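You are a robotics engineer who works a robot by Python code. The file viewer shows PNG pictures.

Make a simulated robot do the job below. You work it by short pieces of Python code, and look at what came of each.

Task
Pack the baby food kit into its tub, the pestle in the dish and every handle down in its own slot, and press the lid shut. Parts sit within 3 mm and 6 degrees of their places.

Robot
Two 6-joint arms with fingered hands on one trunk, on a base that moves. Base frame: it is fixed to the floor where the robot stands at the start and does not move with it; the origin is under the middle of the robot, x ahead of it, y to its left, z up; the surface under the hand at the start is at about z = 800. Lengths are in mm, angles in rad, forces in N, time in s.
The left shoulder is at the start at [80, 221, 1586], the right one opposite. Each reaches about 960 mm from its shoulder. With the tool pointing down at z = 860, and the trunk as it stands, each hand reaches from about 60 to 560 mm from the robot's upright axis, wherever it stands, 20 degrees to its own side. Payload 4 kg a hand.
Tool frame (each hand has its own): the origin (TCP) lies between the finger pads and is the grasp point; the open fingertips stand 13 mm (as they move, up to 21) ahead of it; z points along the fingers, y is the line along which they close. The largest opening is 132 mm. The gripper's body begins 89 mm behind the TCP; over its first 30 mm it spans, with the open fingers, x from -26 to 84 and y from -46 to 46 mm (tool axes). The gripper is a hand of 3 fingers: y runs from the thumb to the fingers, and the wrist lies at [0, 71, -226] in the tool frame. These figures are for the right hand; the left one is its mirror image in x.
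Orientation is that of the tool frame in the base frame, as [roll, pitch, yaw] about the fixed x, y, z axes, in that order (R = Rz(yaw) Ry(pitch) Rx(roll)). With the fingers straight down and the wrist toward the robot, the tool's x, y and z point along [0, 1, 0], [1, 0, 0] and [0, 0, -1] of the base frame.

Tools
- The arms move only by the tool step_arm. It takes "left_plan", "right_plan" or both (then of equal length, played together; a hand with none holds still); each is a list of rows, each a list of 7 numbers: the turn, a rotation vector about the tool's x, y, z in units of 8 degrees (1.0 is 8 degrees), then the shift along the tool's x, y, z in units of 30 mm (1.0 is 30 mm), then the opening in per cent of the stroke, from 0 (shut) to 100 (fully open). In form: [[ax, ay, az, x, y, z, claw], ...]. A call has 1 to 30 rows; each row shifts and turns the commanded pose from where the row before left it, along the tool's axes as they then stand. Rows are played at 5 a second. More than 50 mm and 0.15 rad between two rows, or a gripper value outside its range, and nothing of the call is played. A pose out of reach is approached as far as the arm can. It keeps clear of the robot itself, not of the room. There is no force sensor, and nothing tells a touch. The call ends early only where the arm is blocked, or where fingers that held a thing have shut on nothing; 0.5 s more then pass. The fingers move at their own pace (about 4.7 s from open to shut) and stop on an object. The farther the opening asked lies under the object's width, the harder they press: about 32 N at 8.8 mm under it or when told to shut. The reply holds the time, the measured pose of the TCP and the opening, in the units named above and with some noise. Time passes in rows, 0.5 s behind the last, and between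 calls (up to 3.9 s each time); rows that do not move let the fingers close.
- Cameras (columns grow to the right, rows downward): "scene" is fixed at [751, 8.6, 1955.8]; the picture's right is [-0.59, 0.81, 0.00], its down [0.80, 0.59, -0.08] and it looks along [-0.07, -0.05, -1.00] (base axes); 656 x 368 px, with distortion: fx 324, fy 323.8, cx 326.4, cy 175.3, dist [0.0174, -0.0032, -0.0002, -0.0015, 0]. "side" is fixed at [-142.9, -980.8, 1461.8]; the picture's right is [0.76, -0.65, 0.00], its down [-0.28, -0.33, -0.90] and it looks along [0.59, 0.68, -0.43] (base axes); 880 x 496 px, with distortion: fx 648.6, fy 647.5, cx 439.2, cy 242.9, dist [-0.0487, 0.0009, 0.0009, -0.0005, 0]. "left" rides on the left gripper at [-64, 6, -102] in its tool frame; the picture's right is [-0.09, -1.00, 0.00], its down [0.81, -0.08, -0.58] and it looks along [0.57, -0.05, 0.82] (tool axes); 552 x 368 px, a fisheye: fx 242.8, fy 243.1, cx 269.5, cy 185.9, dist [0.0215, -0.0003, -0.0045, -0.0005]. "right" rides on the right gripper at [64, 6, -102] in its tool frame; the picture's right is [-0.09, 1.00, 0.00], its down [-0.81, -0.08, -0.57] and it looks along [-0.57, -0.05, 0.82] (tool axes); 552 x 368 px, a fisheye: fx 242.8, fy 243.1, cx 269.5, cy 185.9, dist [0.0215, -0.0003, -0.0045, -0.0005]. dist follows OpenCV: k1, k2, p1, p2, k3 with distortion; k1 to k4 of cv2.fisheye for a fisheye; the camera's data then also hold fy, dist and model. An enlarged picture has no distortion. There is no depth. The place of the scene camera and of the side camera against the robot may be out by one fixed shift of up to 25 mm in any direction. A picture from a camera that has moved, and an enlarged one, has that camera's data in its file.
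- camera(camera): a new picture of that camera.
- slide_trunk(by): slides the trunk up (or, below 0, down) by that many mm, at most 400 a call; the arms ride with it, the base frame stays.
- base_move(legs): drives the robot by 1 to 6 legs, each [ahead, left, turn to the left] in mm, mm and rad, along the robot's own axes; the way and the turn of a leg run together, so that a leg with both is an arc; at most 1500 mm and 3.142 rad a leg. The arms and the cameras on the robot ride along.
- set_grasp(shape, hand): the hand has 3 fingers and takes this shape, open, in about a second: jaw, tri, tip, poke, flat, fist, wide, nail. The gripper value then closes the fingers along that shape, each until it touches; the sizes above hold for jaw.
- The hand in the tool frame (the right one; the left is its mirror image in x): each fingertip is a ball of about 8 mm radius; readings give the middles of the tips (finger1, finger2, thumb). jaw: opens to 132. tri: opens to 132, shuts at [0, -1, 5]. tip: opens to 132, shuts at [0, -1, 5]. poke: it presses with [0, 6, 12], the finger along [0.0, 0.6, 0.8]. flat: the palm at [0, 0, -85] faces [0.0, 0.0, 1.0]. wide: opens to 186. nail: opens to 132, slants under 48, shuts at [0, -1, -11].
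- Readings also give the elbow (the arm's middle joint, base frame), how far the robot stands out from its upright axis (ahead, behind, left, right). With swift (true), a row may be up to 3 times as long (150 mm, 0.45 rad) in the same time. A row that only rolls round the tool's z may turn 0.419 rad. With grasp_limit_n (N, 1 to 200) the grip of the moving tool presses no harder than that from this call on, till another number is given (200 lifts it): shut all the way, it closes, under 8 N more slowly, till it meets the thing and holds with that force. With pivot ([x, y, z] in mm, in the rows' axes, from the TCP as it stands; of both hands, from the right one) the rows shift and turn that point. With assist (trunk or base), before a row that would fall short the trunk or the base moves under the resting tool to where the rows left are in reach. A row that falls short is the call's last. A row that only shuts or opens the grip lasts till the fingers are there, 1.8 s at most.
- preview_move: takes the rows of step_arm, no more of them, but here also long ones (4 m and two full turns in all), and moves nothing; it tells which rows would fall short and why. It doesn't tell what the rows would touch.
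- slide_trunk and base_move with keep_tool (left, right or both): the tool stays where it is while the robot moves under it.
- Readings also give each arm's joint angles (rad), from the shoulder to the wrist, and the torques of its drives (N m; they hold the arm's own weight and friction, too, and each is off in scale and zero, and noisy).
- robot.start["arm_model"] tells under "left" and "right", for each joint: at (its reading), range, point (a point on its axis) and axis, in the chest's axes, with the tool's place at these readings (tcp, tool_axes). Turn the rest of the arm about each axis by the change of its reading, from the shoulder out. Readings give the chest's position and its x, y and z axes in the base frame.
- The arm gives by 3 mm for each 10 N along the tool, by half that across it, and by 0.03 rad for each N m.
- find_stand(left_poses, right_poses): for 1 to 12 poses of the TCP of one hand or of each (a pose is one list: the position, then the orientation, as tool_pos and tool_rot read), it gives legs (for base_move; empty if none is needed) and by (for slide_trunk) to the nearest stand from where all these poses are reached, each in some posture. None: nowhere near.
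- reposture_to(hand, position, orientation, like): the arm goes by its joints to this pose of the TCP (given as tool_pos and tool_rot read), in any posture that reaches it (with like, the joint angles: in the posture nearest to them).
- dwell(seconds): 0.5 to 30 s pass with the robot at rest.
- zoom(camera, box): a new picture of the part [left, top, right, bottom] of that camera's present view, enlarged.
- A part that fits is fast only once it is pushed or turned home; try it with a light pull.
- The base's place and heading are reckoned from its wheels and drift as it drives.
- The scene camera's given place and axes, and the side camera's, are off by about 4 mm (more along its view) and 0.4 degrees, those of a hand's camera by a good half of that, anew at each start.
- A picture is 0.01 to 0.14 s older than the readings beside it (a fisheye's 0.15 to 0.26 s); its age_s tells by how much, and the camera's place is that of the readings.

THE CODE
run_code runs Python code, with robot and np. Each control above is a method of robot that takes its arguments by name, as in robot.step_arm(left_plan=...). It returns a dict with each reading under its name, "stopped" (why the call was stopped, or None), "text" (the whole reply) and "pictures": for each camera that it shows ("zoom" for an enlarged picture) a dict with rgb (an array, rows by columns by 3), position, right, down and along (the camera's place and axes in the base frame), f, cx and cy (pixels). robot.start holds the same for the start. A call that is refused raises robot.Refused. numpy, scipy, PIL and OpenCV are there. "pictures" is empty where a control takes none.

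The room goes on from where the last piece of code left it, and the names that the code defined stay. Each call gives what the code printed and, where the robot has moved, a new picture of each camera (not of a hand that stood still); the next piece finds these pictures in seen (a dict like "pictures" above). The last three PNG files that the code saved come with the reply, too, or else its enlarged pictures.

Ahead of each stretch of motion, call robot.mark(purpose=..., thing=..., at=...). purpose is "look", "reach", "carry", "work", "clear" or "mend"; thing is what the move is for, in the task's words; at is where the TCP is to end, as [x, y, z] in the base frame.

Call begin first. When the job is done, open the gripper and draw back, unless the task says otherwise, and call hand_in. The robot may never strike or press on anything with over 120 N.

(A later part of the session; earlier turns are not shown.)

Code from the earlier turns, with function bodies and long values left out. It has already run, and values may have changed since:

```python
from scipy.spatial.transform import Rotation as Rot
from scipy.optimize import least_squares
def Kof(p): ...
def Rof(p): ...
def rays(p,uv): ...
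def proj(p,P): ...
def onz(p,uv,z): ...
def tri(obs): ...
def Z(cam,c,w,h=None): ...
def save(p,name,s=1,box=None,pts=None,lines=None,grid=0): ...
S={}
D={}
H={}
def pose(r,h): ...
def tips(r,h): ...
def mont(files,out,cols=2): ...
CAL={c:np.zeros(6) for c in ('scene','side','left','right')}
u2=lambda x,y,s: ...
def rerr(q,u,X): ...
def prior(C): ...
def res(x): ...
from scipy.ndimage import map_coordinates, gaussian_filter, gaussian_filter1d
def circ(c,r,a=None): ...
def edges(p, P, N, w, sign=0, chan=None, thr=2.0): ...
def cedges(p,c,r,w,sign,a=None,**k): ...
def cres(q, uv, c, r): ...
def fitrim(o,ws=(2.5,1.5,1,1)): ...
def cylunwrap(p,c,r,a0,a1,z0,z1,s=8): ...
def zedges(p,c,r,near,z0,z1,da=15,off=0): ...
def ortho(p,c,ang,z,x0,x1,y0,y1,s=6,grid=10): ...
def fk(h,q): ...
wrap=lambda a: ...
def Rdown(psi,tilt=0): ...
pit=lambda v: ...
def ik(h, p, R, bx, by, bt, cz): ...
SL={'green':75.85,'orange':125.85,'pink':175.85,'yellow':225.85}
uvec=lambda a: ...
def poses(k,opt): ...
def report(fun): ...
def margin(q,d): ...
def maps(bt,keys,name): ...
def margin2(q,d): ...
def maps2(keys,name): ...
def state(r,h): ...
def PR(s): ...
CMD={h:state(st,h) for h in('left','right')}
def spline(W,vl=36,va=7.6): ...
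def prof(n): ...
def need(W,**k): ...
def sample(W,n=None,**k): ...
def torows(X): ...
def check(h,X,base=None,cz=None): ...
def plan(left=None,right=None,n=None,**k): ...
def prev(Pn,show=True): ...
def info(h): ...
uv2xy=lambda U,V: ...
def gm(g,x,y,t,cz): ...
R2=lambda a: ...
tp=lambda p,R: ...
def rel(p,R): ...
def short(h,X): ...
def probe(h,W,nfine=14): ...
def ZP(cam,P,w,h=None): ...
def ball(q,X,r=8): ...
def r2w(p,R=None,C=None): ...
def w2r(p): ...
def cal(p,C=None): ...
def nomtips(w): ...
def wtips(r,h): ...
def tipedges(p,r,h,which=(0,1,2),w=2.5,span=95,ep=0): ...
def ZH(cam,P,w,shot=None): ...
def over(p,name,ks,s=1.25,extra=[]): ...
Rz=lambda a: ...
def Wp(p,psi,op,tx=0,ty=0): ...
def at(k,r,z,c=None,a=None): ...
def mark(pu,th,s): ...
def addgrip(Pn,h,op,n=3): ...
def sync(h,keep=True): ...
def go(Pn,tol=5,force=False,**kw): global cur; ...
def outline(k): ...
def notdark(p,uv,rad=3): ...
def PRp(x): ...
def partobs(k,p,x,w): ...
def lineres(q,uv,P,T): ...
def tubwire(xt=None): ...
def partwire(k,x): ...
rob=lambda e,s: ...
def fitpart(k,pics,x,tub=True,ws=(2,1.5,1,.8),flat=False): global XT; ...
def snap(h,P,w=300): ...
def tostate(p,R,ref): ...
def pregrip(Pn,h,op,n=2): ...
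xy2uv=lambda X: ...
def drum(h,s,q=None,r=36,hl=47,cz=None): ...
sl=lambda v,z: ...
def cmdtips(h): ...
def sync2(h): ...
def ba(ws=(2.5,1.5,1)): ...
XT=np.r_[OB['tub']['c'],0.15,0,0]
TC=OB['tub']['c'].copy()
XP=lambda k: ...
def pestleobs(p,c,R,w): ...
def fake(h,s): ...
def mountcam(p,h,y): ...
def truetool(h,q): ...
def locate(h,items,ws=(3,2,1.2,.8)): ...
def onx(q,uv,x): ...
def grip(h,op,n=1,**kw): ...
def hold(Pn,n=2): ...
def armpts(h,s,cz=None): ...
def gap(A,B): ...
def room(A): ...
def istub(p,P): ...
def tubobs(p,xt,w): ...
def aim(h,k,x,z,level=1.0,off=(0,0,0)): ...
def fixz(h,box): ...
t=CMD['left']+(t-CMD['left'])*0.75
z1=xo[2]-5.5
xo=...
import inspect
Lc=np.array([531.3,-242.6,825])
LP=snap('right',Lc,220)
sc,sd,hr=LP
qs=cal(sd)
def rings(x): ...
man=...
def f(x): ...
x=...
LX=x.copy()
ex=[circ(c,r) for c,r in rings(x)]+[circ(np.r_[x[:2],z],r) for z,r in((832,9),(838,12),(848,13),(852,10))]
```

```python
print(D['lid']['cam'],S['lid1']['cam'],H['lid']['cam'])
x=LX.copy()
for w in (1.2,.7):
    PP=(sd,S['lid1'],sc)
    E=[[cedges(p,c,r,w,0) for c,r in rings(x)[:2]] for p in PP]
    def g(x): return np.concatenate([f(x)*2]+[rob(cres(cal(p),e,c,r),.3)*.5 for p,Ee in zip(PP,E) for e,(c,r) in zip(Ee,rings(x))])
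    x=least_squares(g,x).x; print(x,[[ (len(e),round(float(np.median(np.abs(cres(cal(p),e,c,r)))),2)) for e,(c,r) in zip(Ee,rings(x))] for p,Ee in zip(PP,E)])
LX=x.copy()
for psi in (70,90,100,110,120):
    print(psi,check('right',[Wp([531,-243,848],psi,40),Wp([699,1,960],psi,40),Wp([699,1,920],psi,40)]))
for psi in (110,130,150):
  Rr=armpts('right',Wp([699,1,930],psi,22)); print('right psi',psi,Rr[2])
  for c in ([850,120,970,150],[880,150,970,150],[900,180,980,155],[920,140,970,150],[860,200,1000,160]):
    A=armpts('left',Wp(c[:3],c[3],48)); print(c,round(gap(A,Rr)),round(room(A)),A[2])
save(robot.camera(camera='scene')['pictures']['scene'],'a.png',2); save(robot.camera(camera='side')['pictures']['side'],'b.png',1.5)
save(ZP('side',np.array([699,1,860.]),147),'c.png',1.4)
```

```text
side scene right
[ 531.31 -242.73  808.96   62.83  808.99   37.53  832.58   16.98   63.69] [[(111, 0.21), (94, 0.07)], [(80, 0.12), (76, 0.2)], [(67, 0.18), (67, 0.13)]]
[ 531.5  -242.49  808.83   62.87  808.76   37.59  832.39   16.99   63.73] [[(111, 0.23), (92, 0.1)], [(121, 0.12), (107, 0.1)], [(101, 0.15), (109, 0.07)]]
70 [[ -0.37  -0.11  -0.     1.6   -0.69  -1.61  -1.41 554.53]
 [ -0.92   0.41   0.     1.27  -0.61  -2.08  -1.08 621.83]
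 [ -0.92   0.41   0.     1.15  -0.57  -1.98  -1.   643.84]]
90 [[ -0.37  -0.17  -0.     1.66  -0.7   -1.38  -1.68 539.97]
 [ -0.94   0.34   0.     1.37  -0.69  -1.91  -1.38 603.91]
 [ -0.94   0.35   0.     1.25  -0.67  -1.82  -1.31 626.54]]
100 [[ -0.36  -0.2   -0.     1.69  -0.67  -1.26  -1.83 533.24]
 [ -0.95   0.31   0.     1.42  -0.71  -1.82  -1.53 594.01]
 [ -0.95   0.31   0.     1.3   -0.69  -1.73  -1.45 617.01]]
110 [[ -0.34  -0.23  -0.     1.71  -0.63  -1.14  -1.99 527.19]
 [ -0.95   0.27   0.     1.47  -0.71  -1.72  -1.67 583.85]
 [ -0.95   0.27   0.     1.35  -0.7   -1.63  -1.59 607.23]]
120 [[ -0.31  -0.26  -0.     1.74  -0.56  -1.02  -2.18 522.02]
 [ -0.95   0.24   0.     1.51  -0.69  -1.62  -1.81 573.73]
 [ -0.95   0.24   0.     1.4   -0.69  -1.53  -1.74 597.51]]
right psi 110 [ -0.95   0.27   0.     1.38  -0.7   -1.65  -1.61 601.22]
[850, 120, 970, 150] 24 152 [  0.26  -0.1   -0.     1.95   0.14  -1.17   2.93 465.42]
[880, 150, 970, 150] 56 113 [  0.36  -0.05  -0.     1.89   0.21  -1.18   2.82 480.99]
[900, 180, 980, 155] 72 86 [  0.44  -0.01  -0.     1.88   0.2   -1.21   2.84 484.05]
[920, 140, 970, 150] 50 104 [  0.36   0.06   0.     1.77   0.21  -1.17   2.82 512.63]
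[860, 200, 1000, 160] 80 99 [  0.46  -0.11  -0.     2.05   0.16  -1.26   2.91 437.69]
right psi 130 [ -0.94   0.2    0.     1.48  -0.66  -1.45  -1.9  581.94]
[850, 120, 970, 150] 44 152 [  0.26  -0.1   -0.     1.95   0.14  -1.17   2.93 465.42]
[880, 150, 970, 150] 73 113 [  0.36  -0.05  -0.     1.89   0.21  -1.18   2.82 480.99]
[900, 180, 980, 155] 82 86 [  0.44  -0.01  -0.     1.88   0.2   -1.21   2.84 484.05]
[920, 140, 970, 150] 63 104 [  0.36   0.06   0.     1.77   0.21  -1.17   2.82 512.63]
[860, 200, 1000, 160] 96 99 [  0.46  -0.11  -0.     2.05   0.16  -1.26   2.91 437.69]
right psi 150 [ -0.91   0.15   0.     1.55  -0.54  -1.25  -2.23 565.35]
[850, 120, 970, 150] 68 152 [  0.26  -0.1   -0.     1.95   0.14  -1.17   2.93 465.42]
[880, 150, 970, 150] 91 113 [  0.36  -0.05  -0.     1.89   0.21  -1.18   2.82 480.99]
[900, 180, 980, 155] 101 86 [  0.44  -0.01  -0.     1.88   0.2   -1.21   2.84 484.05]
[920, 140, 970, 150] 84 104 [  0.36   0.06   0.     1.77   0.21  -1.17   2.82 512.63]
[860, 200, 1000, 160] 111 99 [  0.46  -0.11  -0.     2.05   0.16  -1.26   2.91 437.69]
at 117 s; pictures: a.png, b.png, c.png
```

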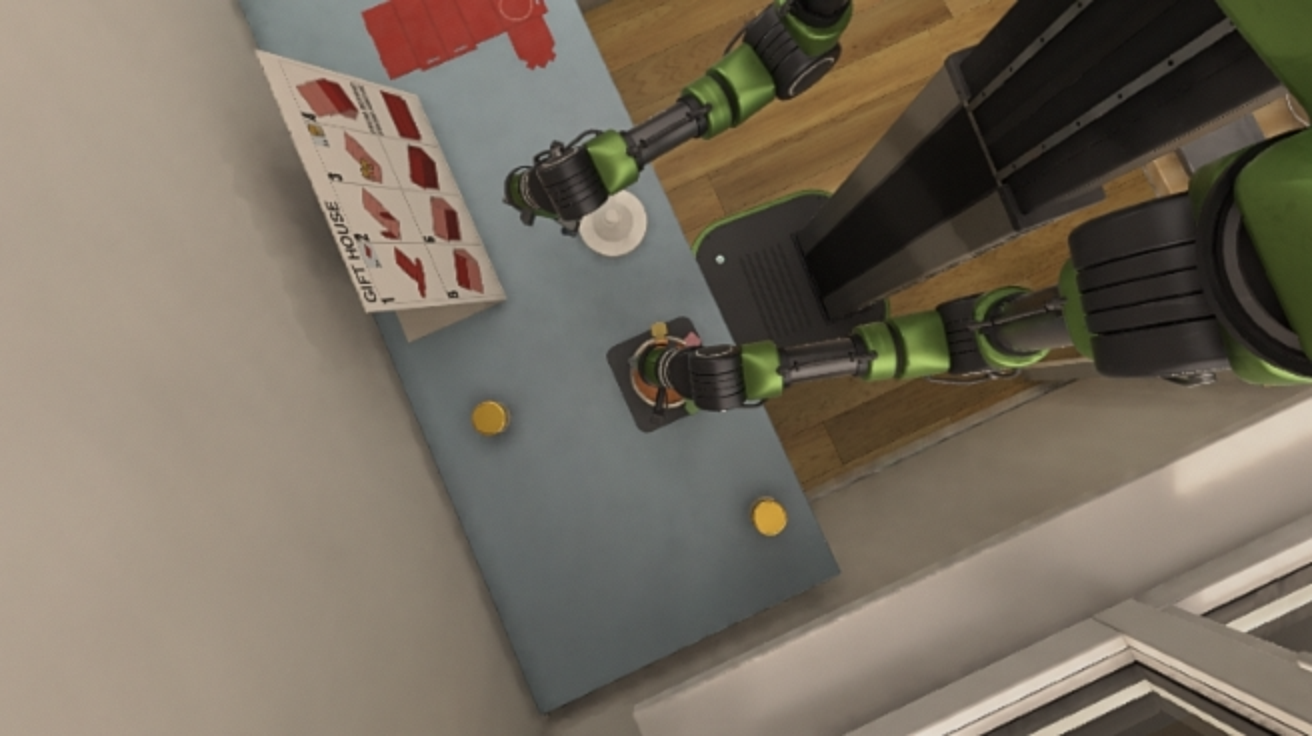

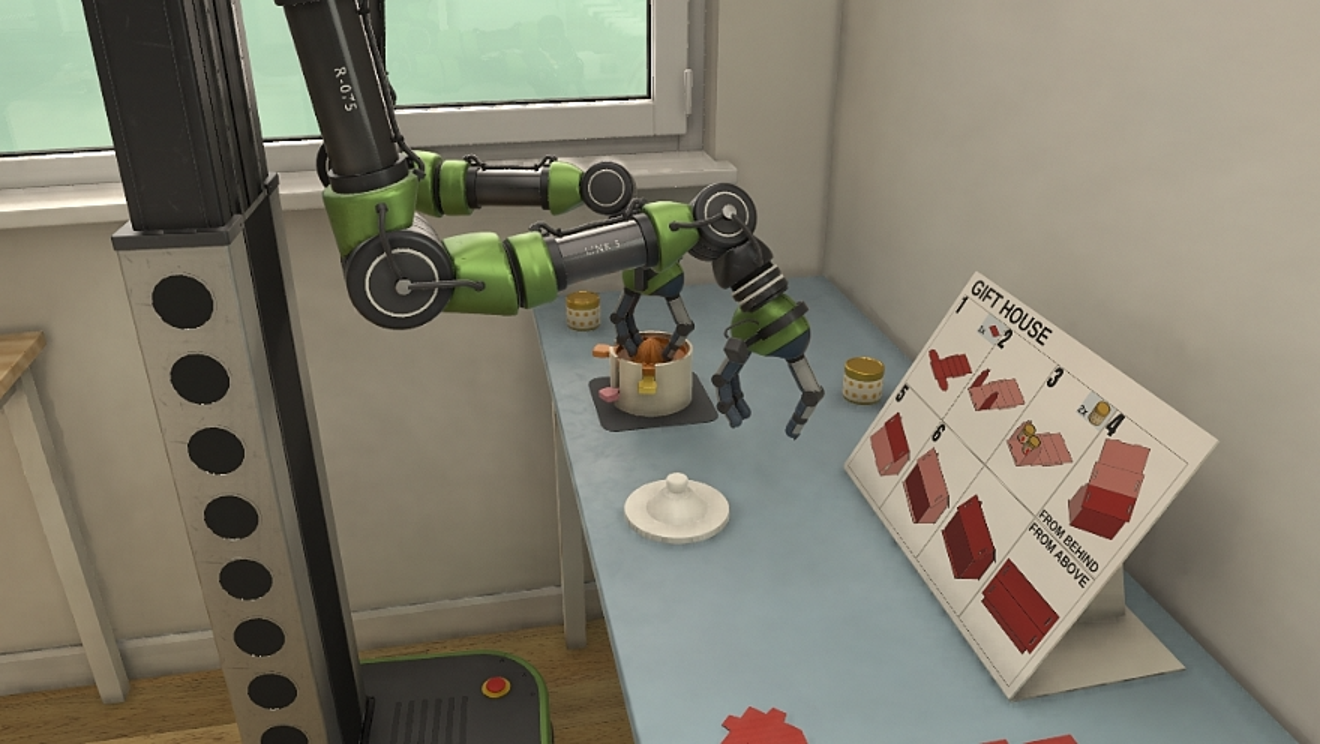

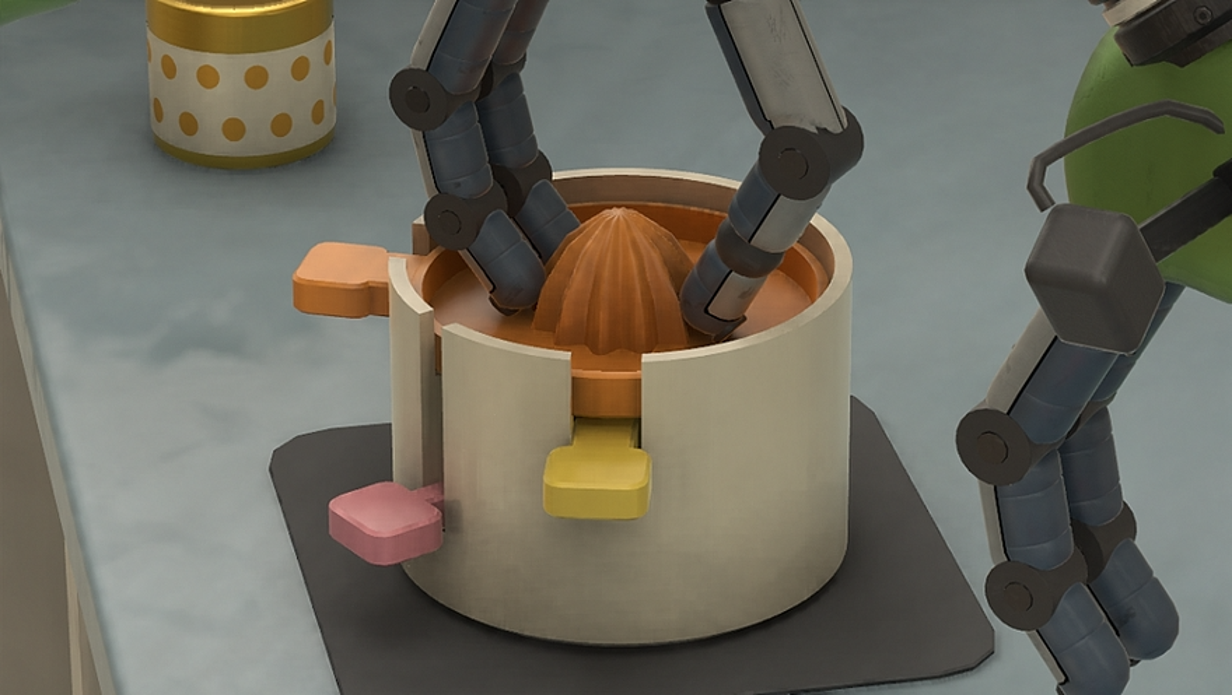

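```python
h='left'
CMD[h][6]=46
s0=CMD[h].copy()
w1=s0.copy(); w1[2]+=24
w2=s0.copy(); w2[2]+=50; w2[:2]+=[6,6]; w2[6]=50
w3=Wp([885,180,965],136,70)
Pn=plan(left=[w1,w2,w3]); Pn=hold(pregrip(Pn,h,46,3),1)
print(Pn[h]); print(min(room(armpts(h,s)) for s in Pn[h]))
mark('clear','juicer',w3)
go(Pn)
pics=snap('left',np.array([699,1,860.]),150)
print(XP('orange'))
xo=fitpart('orange',pics,np.r_[XT[:2],878.1,SL['orange']+XT[3],0,0])
```

```text
[[701.71  -1.94 883.39 110.49  -0.76   0.39  46.  ]
 [701.71  -1.94 883.39 110.49  -0.76   0.39  46.  ]
 [701.71  -1.94 883.39 110.49  -0.76   0.39  46.  ]
 [701.71  -1.94 883.39 110.49  -0.76   0.39  46.  ]
 [701.71  -1.94 894.78 110.49  -0.76   0.39  46.  ]
 [702.65  -0.99 917.43 110.49  -0.76   0.39  46.8 ]
 [718.04  14.16 941.14 110.87  -0.75   0.38  53.33]
 [741.59  36.64 951.25 113.12  -0.68   0.35  58.57]
 [766.07  59.7  957.09 116.26  -0.58   0.3   62.3 ]
 [790.85  82.91 960.66 119.8   -0.47   0.24  65.03]
 [815.76 106.15 962.86 123.54  -0.36   0.18  67.03]
 [840.74 129.39 964.16 127.4   -0.24   0.12  68.46]
 [865.74 152.63 964.81 131.31  -0.12   0.06  69.43]
 [882.42 168.12 964.98 133.94  -0.04   0.02  69.85]
 [890.76 175.87 965.   135.26   0.    -0.    70.  ]
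 [890.76 175.87 965.   135.26   0.    -0.    70.  ]]
85.63930377644894
left at [892.   175.9  965.5  135.3   -0.15   0.06  68.9 ] err [ 1.24  0.03  0.5   0.04 -0.15  0.06] 
 tips [[-11.8, 41.5, 5.0], [12.4, 42.0, 4.3], [-0.4, -42.9, 4.2]] q [0.482, -0.026, 0.0, 1.848, 0.431, -1.271, 2.457] tq [1.71, 8.11, 0.85, 6.64, 0.39, 0.36, 0.02] chest [287.6, 126.8, 1520.6]
[920.88 166.76 811.75  41.15   0.     0.  ]
scene part 192 0.14; scene tub 224 0.0; side part 141 0.24; side tub 254 0.09; left part 158 0.22; left tub 224 0.01; 
 orange [699.24   1.22 878.05 125.87  -0.07  -0.64] tub [699.06   1.24 885.02   0.06] cam [-0.38  0.15  0.14 -0.57 -3.2   2.97]
 rel to slot axes: centre [-0.12 -0.14 -6.97] neck [ 57.01  -0.26 -17.93] dyaw -0.11
at 121 s; pictures: scene, left, side, a.png
```

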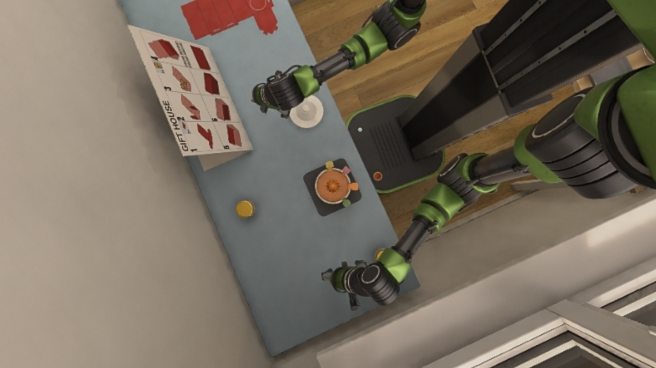

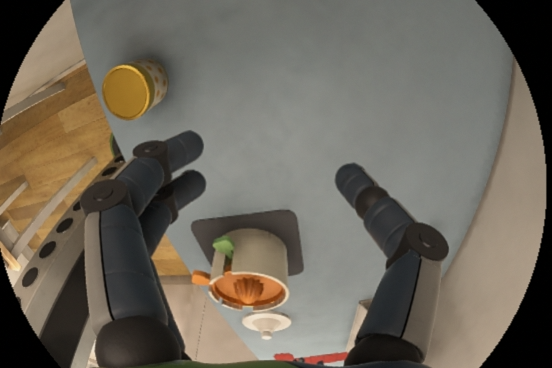

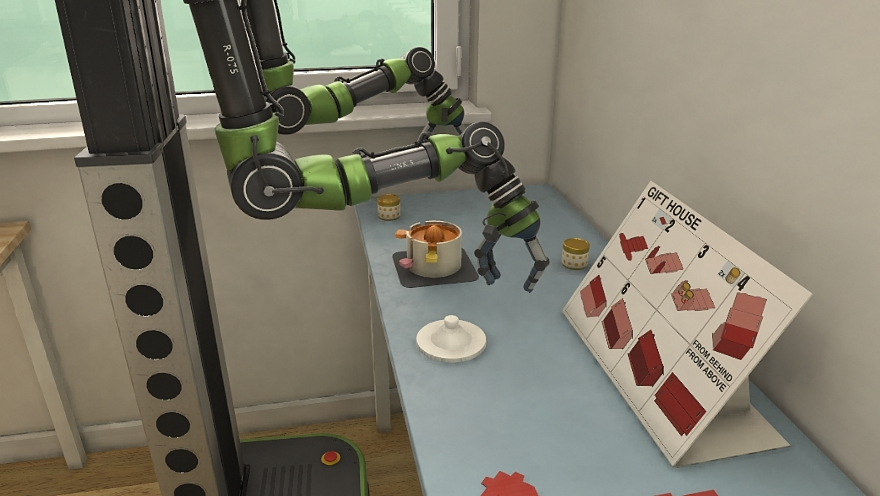

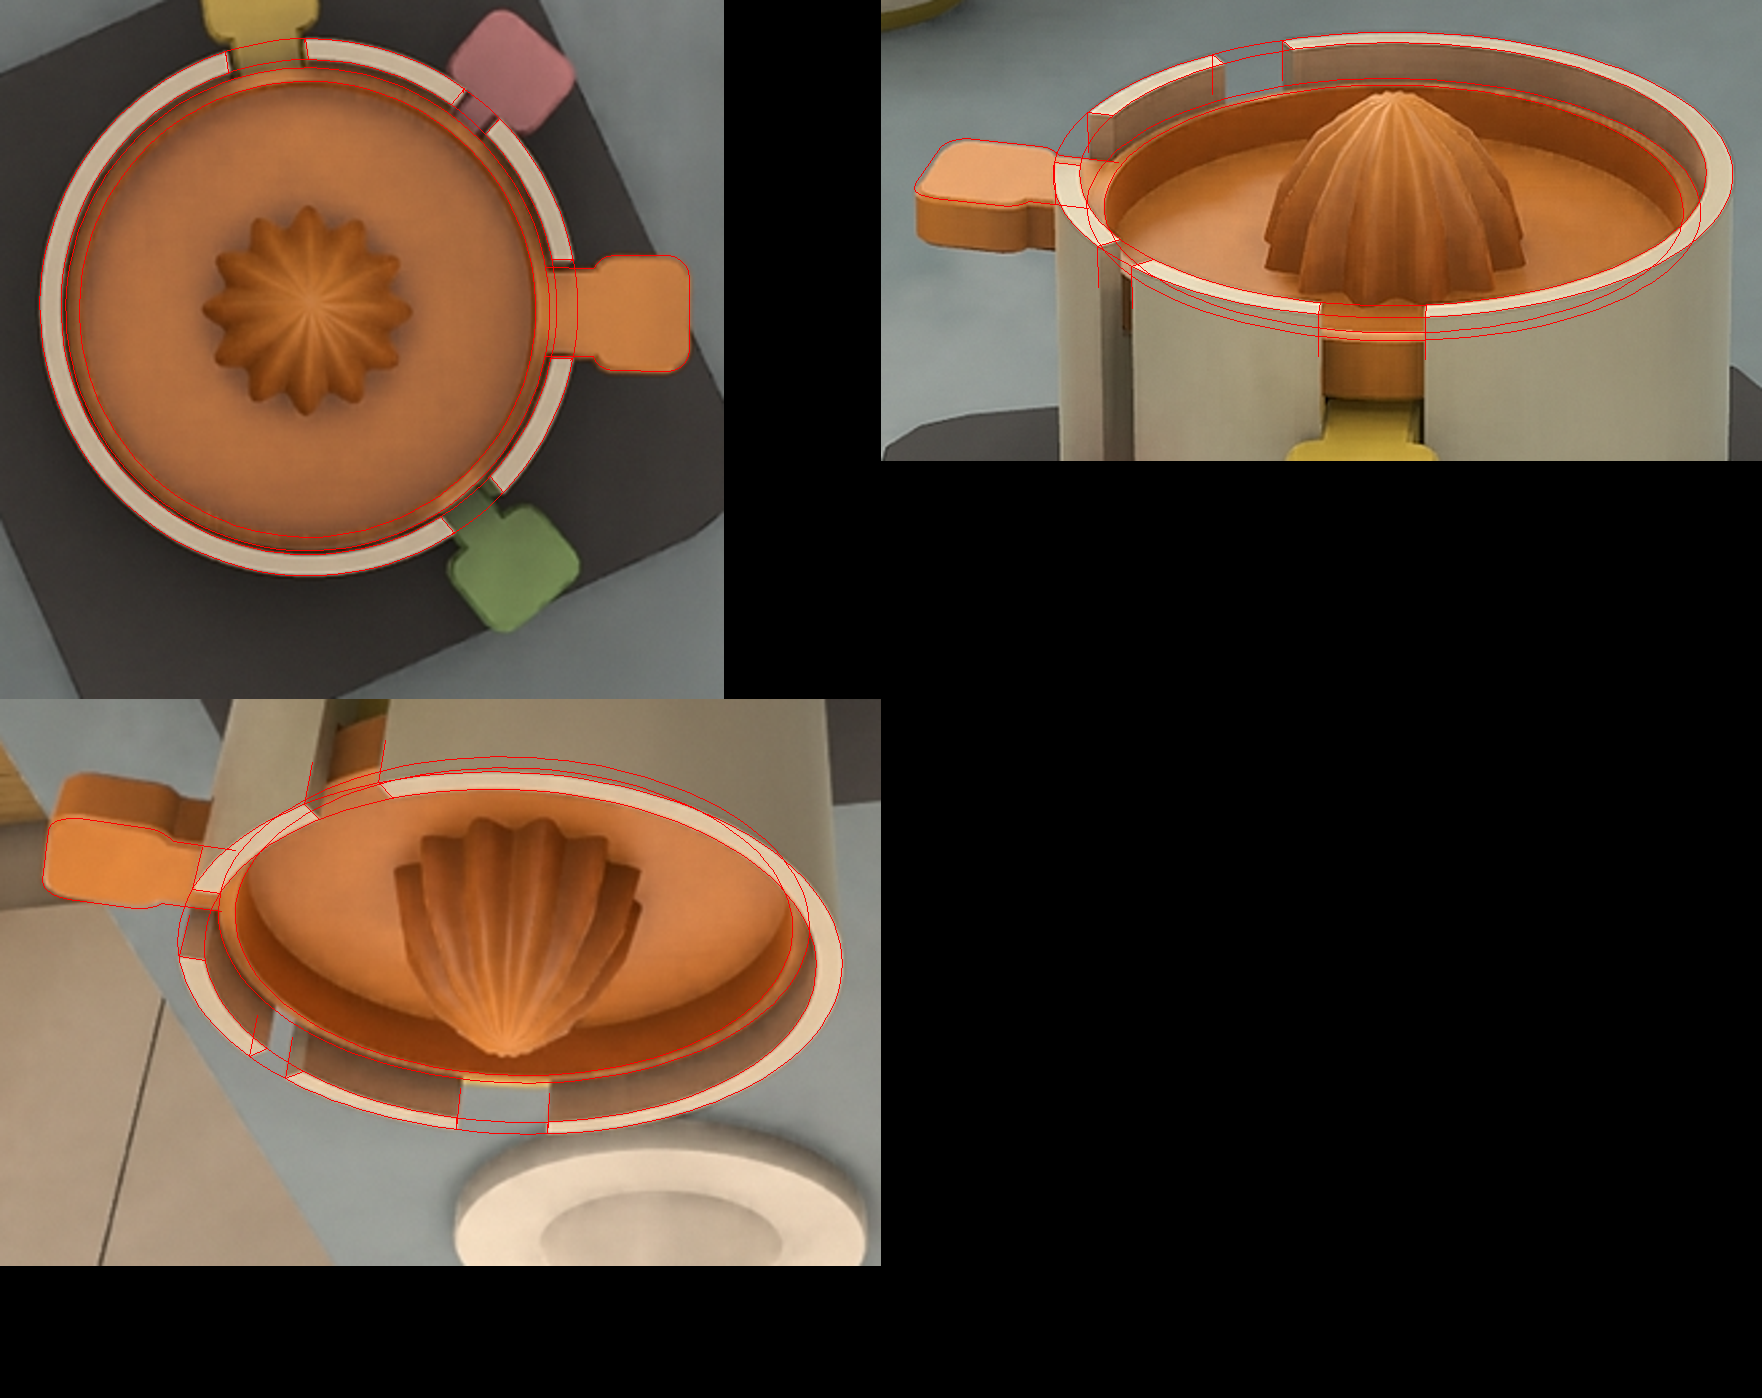

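```python
T0=pics
h='right'; psi=118
yv=np.array([np.cos(np.radians(psi)),np.sin(np.radians(psi))])
g=Wp(np.r_[LX[:2]-1.4*yv,847.5],psi,44); g[:2]-=[0.5,1.0]
w1=g.copy(); w1[2]=888
w2=g.copy(); w2[2]=868
Pn=hold(plan(right=[w1,w2,g]),1); print(Pn[h])
mark('reach','lid',g)
go(Pn)
LP2=snap('right',np.r_[LX[:2],830],330)
sc,sd,hr=LP2
def lidwire(x):
    c,R=PRp(x)
    return [c+circ(np.array([0,0,z]),r)@R.T for z,r in LR]
LR=[(0,62.85),(0,37.58),(23.6,17.0),(-8.8,63.7),(39,13)]
xl=np.r_[LX[:2],808.8,0,0,0]
over(sd,'a.png',[],1.3,lidwire(xl)); over(hr,'b.png',[],1.6,lidwire(xl))
# hand pose from lid
hr['shot']='tmp'; CAL['tmp']=np.zeros(6)
for w in (3,1.5,.8):
    E=[cedges(hr,np.r_[xl[:2],xl[2]+z],r,w,0) for z,r in LR[:2]]
    def ff(y):
        C=dict(CAL); C['tmp']=y
        return np.concatenate([y/[2,2,2,3,3,3]]+[rob(cres(cal(hr,C),e,np.r_[xl[:2],xl[2]+z],r),.25)*.5 for e,(z,r) in zip(E,LR)])
    CAL['tmp']=least_squares(ff,CAL['tmp']).x
t,R=truetool(h,cal(hr)); print(CAL['tmp'],'true tcp',t,'knob in tool',R.T@(np.r_[xl[:2],843.5]-t),'z axis',R[:,2]); del CAL['tmp']
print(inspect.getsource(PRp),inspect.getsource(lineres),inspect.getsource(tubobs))
```

```text
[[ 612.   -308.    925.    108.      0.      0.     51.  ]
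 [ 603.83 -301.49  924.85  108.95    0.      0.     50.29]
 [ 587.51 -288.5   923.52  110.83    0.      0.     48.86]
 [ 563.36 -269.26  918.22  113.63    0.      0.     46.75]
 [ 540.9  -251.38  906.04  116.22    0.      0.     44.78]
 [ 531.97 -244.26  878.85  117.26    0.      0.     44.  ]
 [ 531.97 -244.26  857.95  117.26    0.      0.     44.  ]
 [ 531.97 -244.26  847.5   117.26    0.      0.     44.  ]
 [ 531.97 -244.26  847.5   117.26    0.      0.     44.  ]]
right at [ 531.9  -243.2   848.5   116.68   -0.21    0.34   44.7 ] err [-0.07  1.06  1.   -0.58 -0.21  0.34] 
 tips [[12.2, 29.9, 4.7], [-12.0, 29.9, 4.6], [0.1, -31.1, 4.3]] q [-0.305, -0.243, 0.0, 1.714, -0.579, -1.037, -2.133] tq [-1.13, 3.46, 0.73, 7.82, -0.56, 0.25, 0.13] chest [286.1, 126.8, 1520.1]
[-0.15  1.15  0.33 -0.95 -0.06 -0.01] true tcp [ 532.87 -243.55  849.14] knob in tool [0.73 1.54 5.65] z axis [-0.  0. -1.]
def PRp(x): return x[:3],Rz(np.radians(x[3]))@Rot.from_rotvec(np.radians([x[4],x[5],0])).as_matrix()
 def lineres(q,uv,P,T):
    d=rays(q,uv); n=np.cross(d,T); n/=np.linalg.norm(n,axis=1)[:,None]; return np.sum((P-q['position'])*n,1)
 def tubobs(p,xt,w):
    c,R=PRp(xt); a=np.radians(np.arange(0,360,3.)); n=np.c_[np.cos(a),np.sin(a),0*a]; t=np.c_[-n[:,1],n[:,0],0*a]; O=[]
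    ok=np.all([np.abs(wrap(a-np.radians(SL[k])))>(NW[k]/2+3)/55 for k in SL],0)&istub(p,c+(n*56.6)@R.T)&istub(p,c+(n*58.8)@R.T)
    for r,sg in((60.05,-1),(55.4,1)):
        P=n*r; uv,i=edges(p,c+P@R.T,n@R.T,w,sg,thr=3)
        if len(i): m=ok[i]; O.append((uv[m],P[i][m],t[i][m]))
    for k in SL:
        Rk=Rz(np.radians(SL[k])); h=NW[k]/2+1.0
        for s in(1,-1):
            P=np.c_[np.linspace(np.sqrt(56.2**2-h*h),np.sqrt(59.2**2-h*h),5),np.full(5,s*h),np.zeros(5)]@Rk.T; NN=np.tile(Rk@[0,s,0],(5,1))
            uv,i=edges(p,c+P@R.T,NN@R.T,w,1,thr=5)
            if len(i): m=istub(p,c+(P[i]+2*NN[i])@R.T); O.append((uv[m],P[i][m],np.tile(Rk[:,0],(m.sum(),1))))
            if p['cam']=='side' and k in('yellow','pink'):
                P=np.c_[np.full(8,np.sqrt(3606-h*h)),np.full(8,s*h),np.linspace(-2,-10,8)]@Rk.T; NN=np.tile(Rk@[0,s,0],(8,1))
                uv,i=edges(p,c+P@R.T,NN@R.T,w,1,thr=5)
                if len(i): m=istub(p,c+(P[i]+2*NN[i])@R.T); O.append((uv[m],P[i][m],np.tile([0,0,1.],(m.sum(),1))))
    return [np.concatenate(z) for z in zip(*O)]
at 123 s; pictures: scene, right, side, a.png, b.png
```

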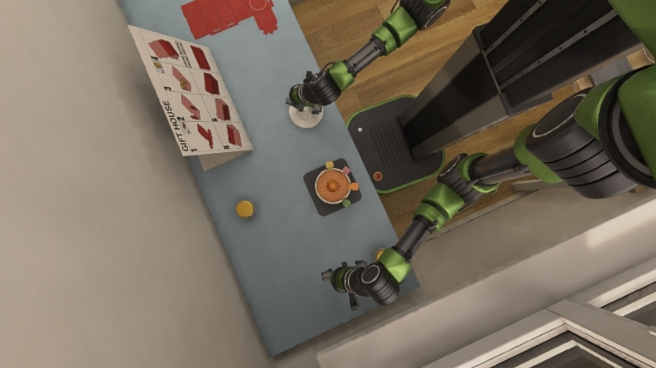

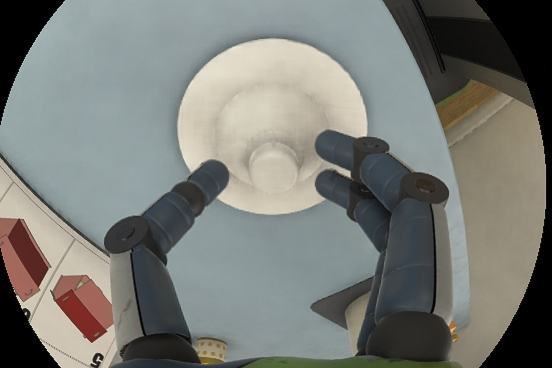

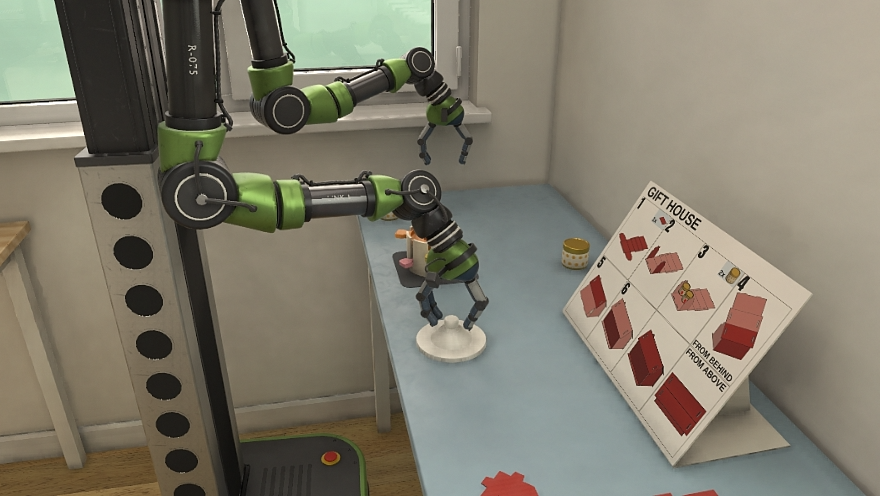

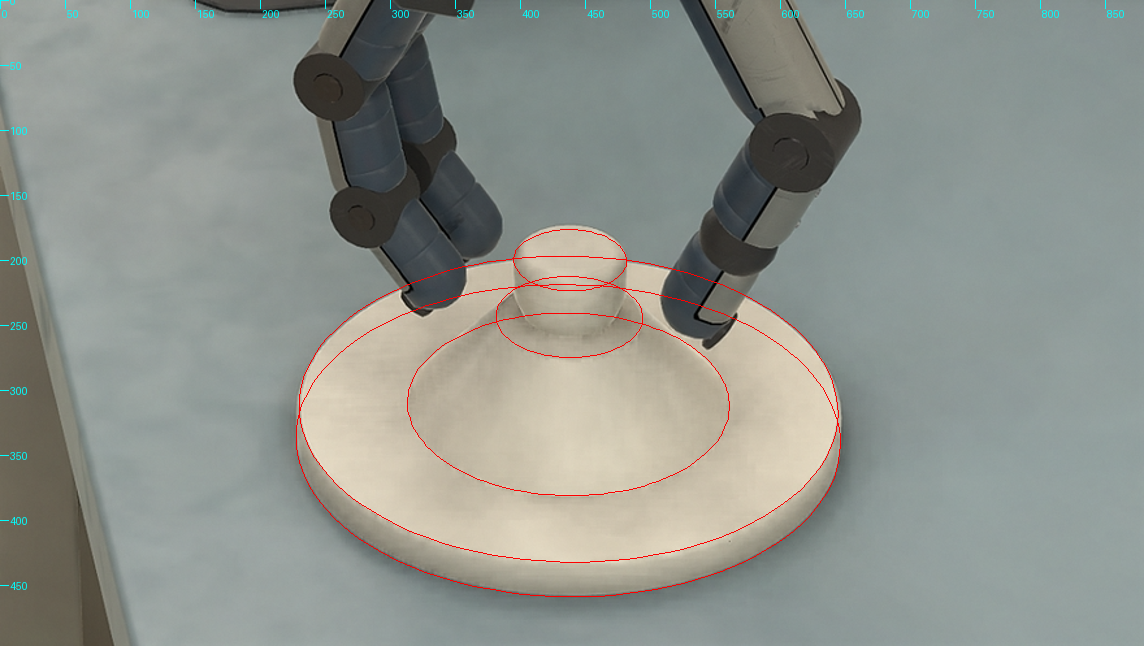

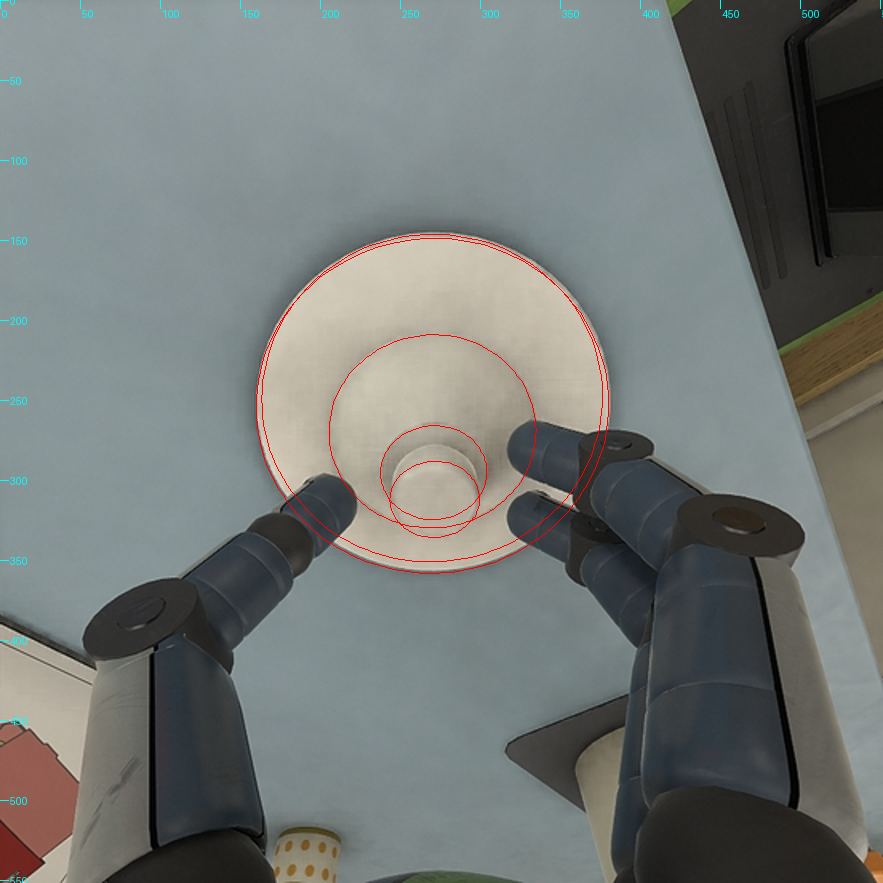

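```python
h='right'
X=np.repeat(CMD[h][None],4,0); X[1:,2]-=1.0; X[1:,6]=8
mark('reach','lid',X[-1])
go({h:X},grasp_limit_n=24)
def iscream(p,P):
    uv=proj(cal(p),P); im=np.array(p['rgb'],float); v=np.stack([map_coordinates(im[...,i],[uv[:,1],uv[:,0]],order=1) for i in range(3)],1)
    return (v[:,0]>135)&(v[:,0]>v[:,2]+6)&(v[:,0]<v[:,2]+60)
def lidobs(p,x,w,ks=(0,1)):
    c,R=PRp(x); a=np.radians(np.arange(0,360,3.)); n=np.c_[np.cos(a),np.sin(a),0*a]; t=np.c_[-n[:,1],n[:,0],0*a]; O=[]
    for k in ks:
        z,r=LR[k]; P=n*r+[0,0,z]
        ok=iscream(p,c+(P-n*2.5)@R.T)
        if k: ok&=iscream(p,c+(P+n*3)@R.T)
        dv=cal(p)['position']-(c+P@R.T); dv/=np.linalg.norm(dv,axis=1)[:,None]
        if k==1: ok&=np.sum(dv*((n*.754+[0,0,.657])@R.T),1)>.15
        uv,i=edges(p,c+P@R.T,n@R.T,w,-1 if k==0 else 1,thr=2 if k==0 else 1.2)
        if len(i): m=ok[i]; O.append((uv[m],P[i][m],t[i][m]))
    return [np.concatenate(z) for z in zip(*O)] if O else None
def fitlid(pics,x,ws=(3,1.5,1,.7),name='a.png',extra=[]):
    x=np.array(x,float); x0=x.copy()
    for w in ws:
        O=[lidobs(p,x,w) for p in pics]
        def f(y,det=False):
            c,R=PRp(y); r=[(y-x0)/[10,10,10,.01,5,5]]
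            for p,o in zip(pics,O):
                if o and len(o[0]):
                    e=lineres(cal(p),o[0],c+o[1]@R.T,o[2]@R.T); r.append(rob(e,.25)*.6)
                    if det: print(p['cam'],len(e),round(float(np.median(np.abs(e))),2),end='; ')
            return np.concatenate(r)
        x=least_squares(f,x).x
    f(x,True); print('lid',x); fs=[]
    for p,o in zip(pics,O):
        q=cal(p); fs.append(f't{len(fs)}.png'); L=[proj(q,l) for l in lidwire(x)+extra]
        al=np.concatenate(L); lo=np.maximum(al.min(0)-25,0); hi=np.minimum(al.max(0)+[25,40],p['rgb'].shape[1::-1]); s_=min(880/(hi[0]-lo[0]),700/(hi[1]-lo[1]))
        save(p,fs[-1],s_,box=tuple(int(v) for v in(*lo,*hi)),lines=L,pts=o[0] if o else None)
    mont(fs,name); return x
LP3=snap('right',np.r_[LX[:2],815],230)
xl1=fitlid(LP3[:2],xl); xl2=fitlid(LP3[2:],xl,name='b.png')
def intool(p,x):
    t,R=truetool('right',cal(p)); c,Rl=PRp(x); return R.T@(c-t),R.T@Rl[:,2]
print(intool(LP3[2],xl2))
```

```text
right at [ 531.2  -243.    848.5   116.68   -0.21    0.34   18.7 ] err [-0.77  1.26  2.   -0.58 -0.21  0.34] 
 tips [[11.9, 15.2, 4.3], [-12.1, 15.2, 5.1], [-0.5, -15.5, 1.9]] q [-0.305, -0.241, 0.0, 1.71, -0.579, -1.035, -2.133] tq [-1.63, 3.92, 0.49, 7.07, -0.38, 0.15, 0.0] chest [286.3, 126.8, 1520.1]
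scene 121 0.15; side 133 0.09; lid [ 530.81 -241.89  810.06   -0.     -1.32   -0.64]
right 140 0.1; lid [ 529.71 -242.88  810.23    0.     -0.48   -0.58]
(array([ 0.81,  1.89, 36.65]), array([ 0.01,  0.01, -1.  ]))
at 125 s; pictures: scene, right, side, a.png, b.png
```

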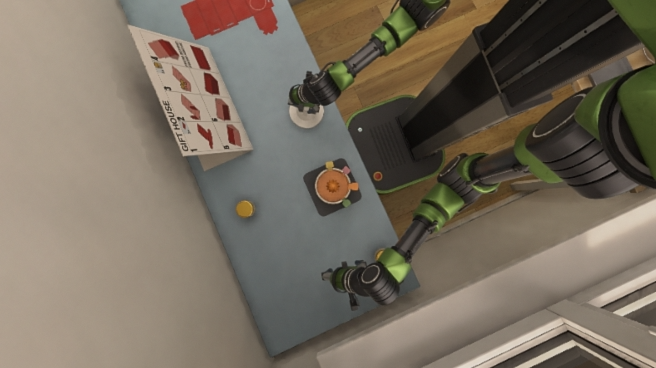

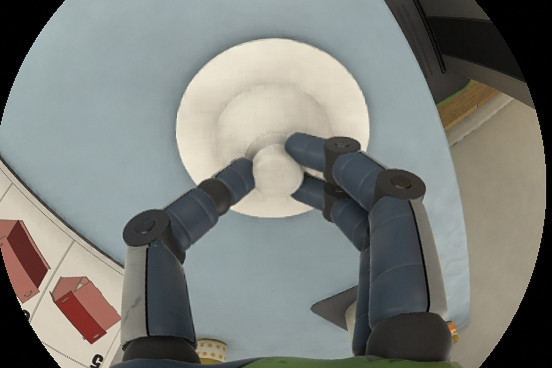

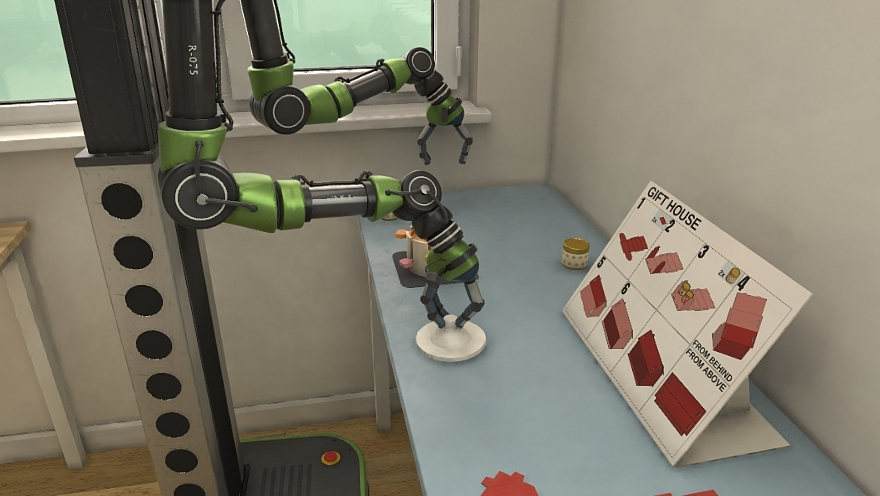

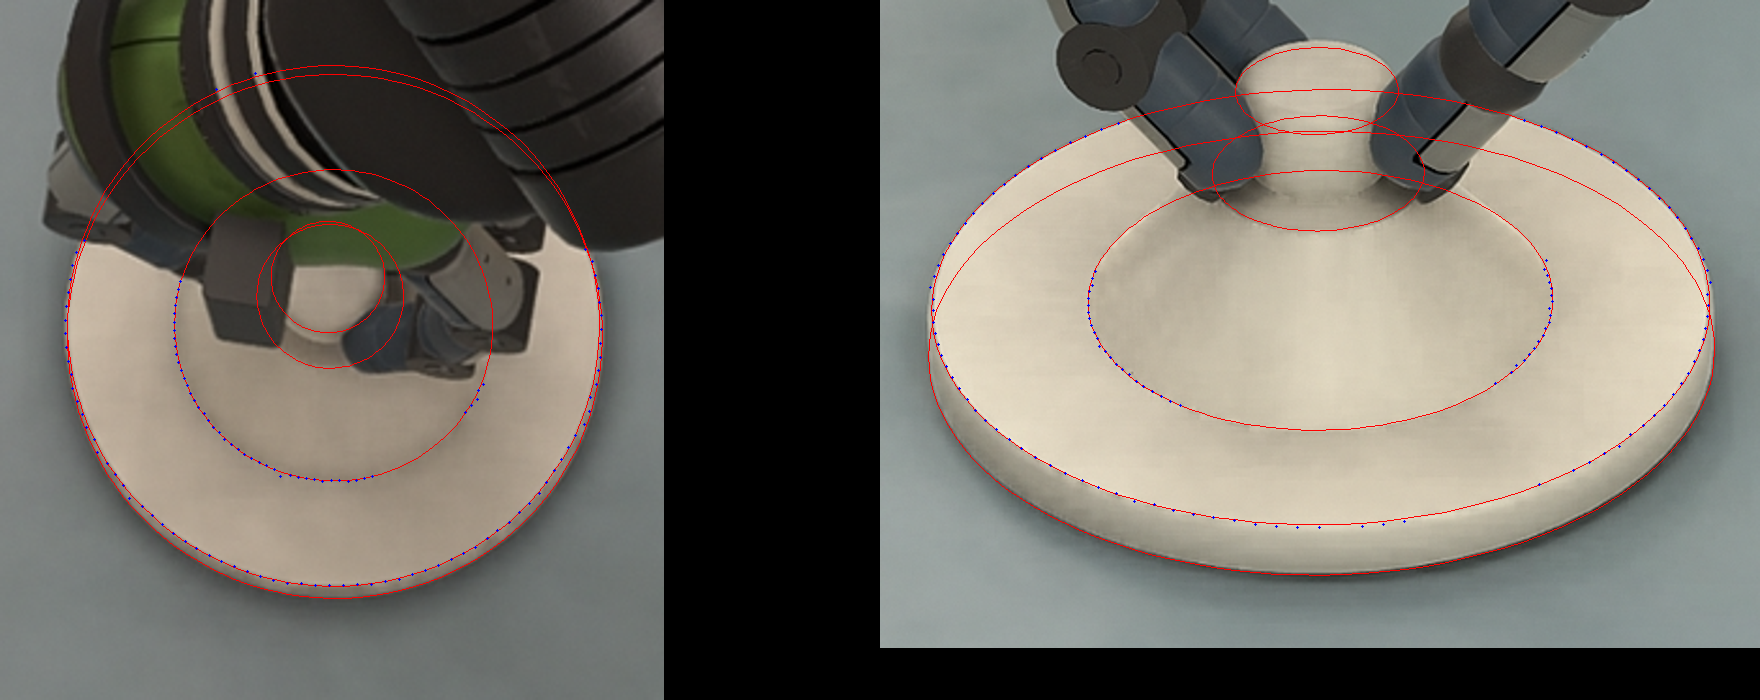

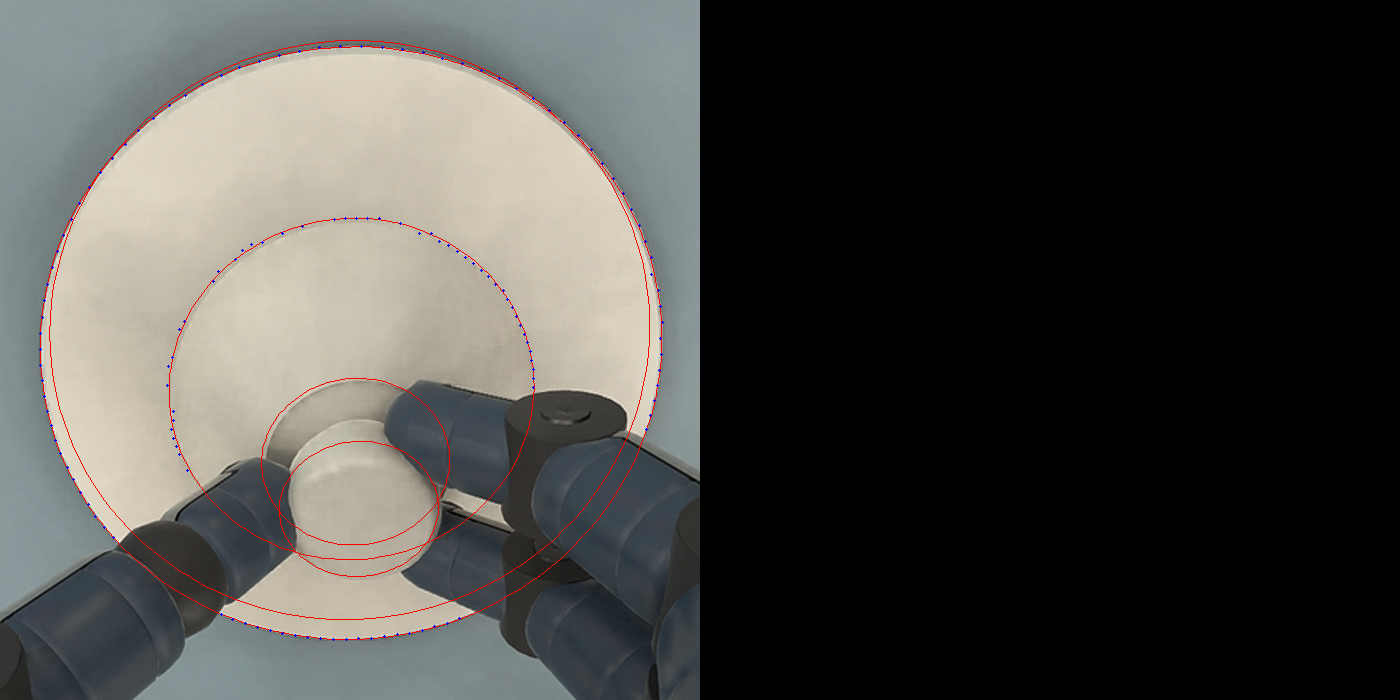

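```python
h='right'
def lidgoal(xl,c,dpsi=0):
    # new command so that the lid (measured xl at present CMD) gets centre c, level
    p,R=PR(CMD[h]); p,R=r2w(p,R); cl,Rl=PRp(xl); n=Rl[:,2]
    ax=np.cross(n,[0,0,1.]); dR=Rz(np.radians(dpsi))@Rot.from_rotvec(ax).as_matrix()
    return tostate(w2r(np.array(c)+dR@(p-cl)),Rz(CAL['base'][2]/1000).T@dR@R,CMD[h])
g=lidgoal(xl1,np.r_[XT[:2],885+8.8+7],12); g[6]=8; g[:2]+=[-1.2,.8]; print(g)
w1=CMD[h].copy(); w1[2]=885
w2=CMD[h]+(g-CMD[h])*.3; w2[2]=966
w3=g.copy(); w3[2]=968
Pn=hold(plan(right=[w1,w2,w3,g]),2)
for s in Pn[h]: print(s,round(np.linalg.norm(r2w(s[:3])[:2]-XT[:2])),round(s[2]-46),round(gap(armpts('left',CMD['left']),armpts(h,s))))
assert all(s[2]-46>908 for s in Pn[h] if 35<np.linalg.norm(r2w(s[:3])[:2]-XT[:2])<150)
mark('carry','lid',g)
go(Pn)
P0=np.r_[XT[:2],890]
def views():
    a=snap('left',P0,150); r=ZH('right',P0+[0,0,10],260); l=a[2]
    return a+[r]
V1=views()
for p,n in zip(V1[1:],'abc'): save(p,n+'.png',1.4,grid=50)
```

```text
[703.28  -3.04 937.15 129.26  -1.47  -0.06   8.  ]
[ 531.97 -244.26  846.5   117.26    0.      0.      8.  ] 298 800 316
[ 531.97 -244.26  857.73  117.26    0.      0.      8.  ] 298 812 315
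[ 531.97 -244.26  880.2   117.26    0.      0.      8.  ] 298 834 313
[ 537.38 -236.63  911.95  117.64   -0.05   -0.      8.  ] 288 866 305
[ 550.13 -218.69  937.32  118.53   -0.16   -0.01    8.  ] 266 891 290
[ 566.03 -196.29  956.7   119.65   -0.29   -0.01    8.  ] 239 911 273
[ 584.57 -170.19  966.05  120.94   -0.45   -0.02    8.  ] 207 920 252
[ 604.08 -142.72  966.65  122.31   -0.62   -0.03    8.  ] 173 921 231
[ 623.59 -115.25  967.06  123.68   -0.78   -0.03    8.  ] 139 921 209
[643.1  -87.78 967.37 125.04  -0.95  -0.04   8.  ] 106 921 183
[662.61 -60.31 967.62 126.41  -1.12  -0.05   8.  ] 72 922 158
[682.12 -32.84 967.82 127.78  -1.28  -0.05   8.  ] 38 922 134
[701.63  -5.36 967.99 129.14  -1.45  -0.06   8.  ] 5 922 109
[703.28  -3.04 948.38 129.26  -1.47  -0.06   8.  ] 3 902 102
[703.28  -3.04 937.15 129.26  -1.47  -0.06   8.  ] 3 891 101
[703.28  -3.04 937.15 129.26  -1.47  -0.06   8.  ] 3 891 101
[703.28  -3.04 937.15 129.26  -1.47  -0.06   8.  ] 3 891 101
right at [705.    -2.5  939.   128.82  -1.58   0.06  18.7 ] err [ 1.72  0.54  1.85 -0.44 -0.12  0.12] 
 tips [[11.9, 15.2, 4.3], [-12.1, 15.2, 5.1], [-0.5, -15.5, 1.9]] q [-0.918, 0.209, 0.0, 1.487, -0.63, -1.456, -1.925] tq [-2.21, 11.93, 0.79, 7.08, -0.59, -0.01, 0.15] chest [288.1, 128.8, 1518.8]
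at 128 s; pictures: scene, right, side, a.png, b.png, c.png
```

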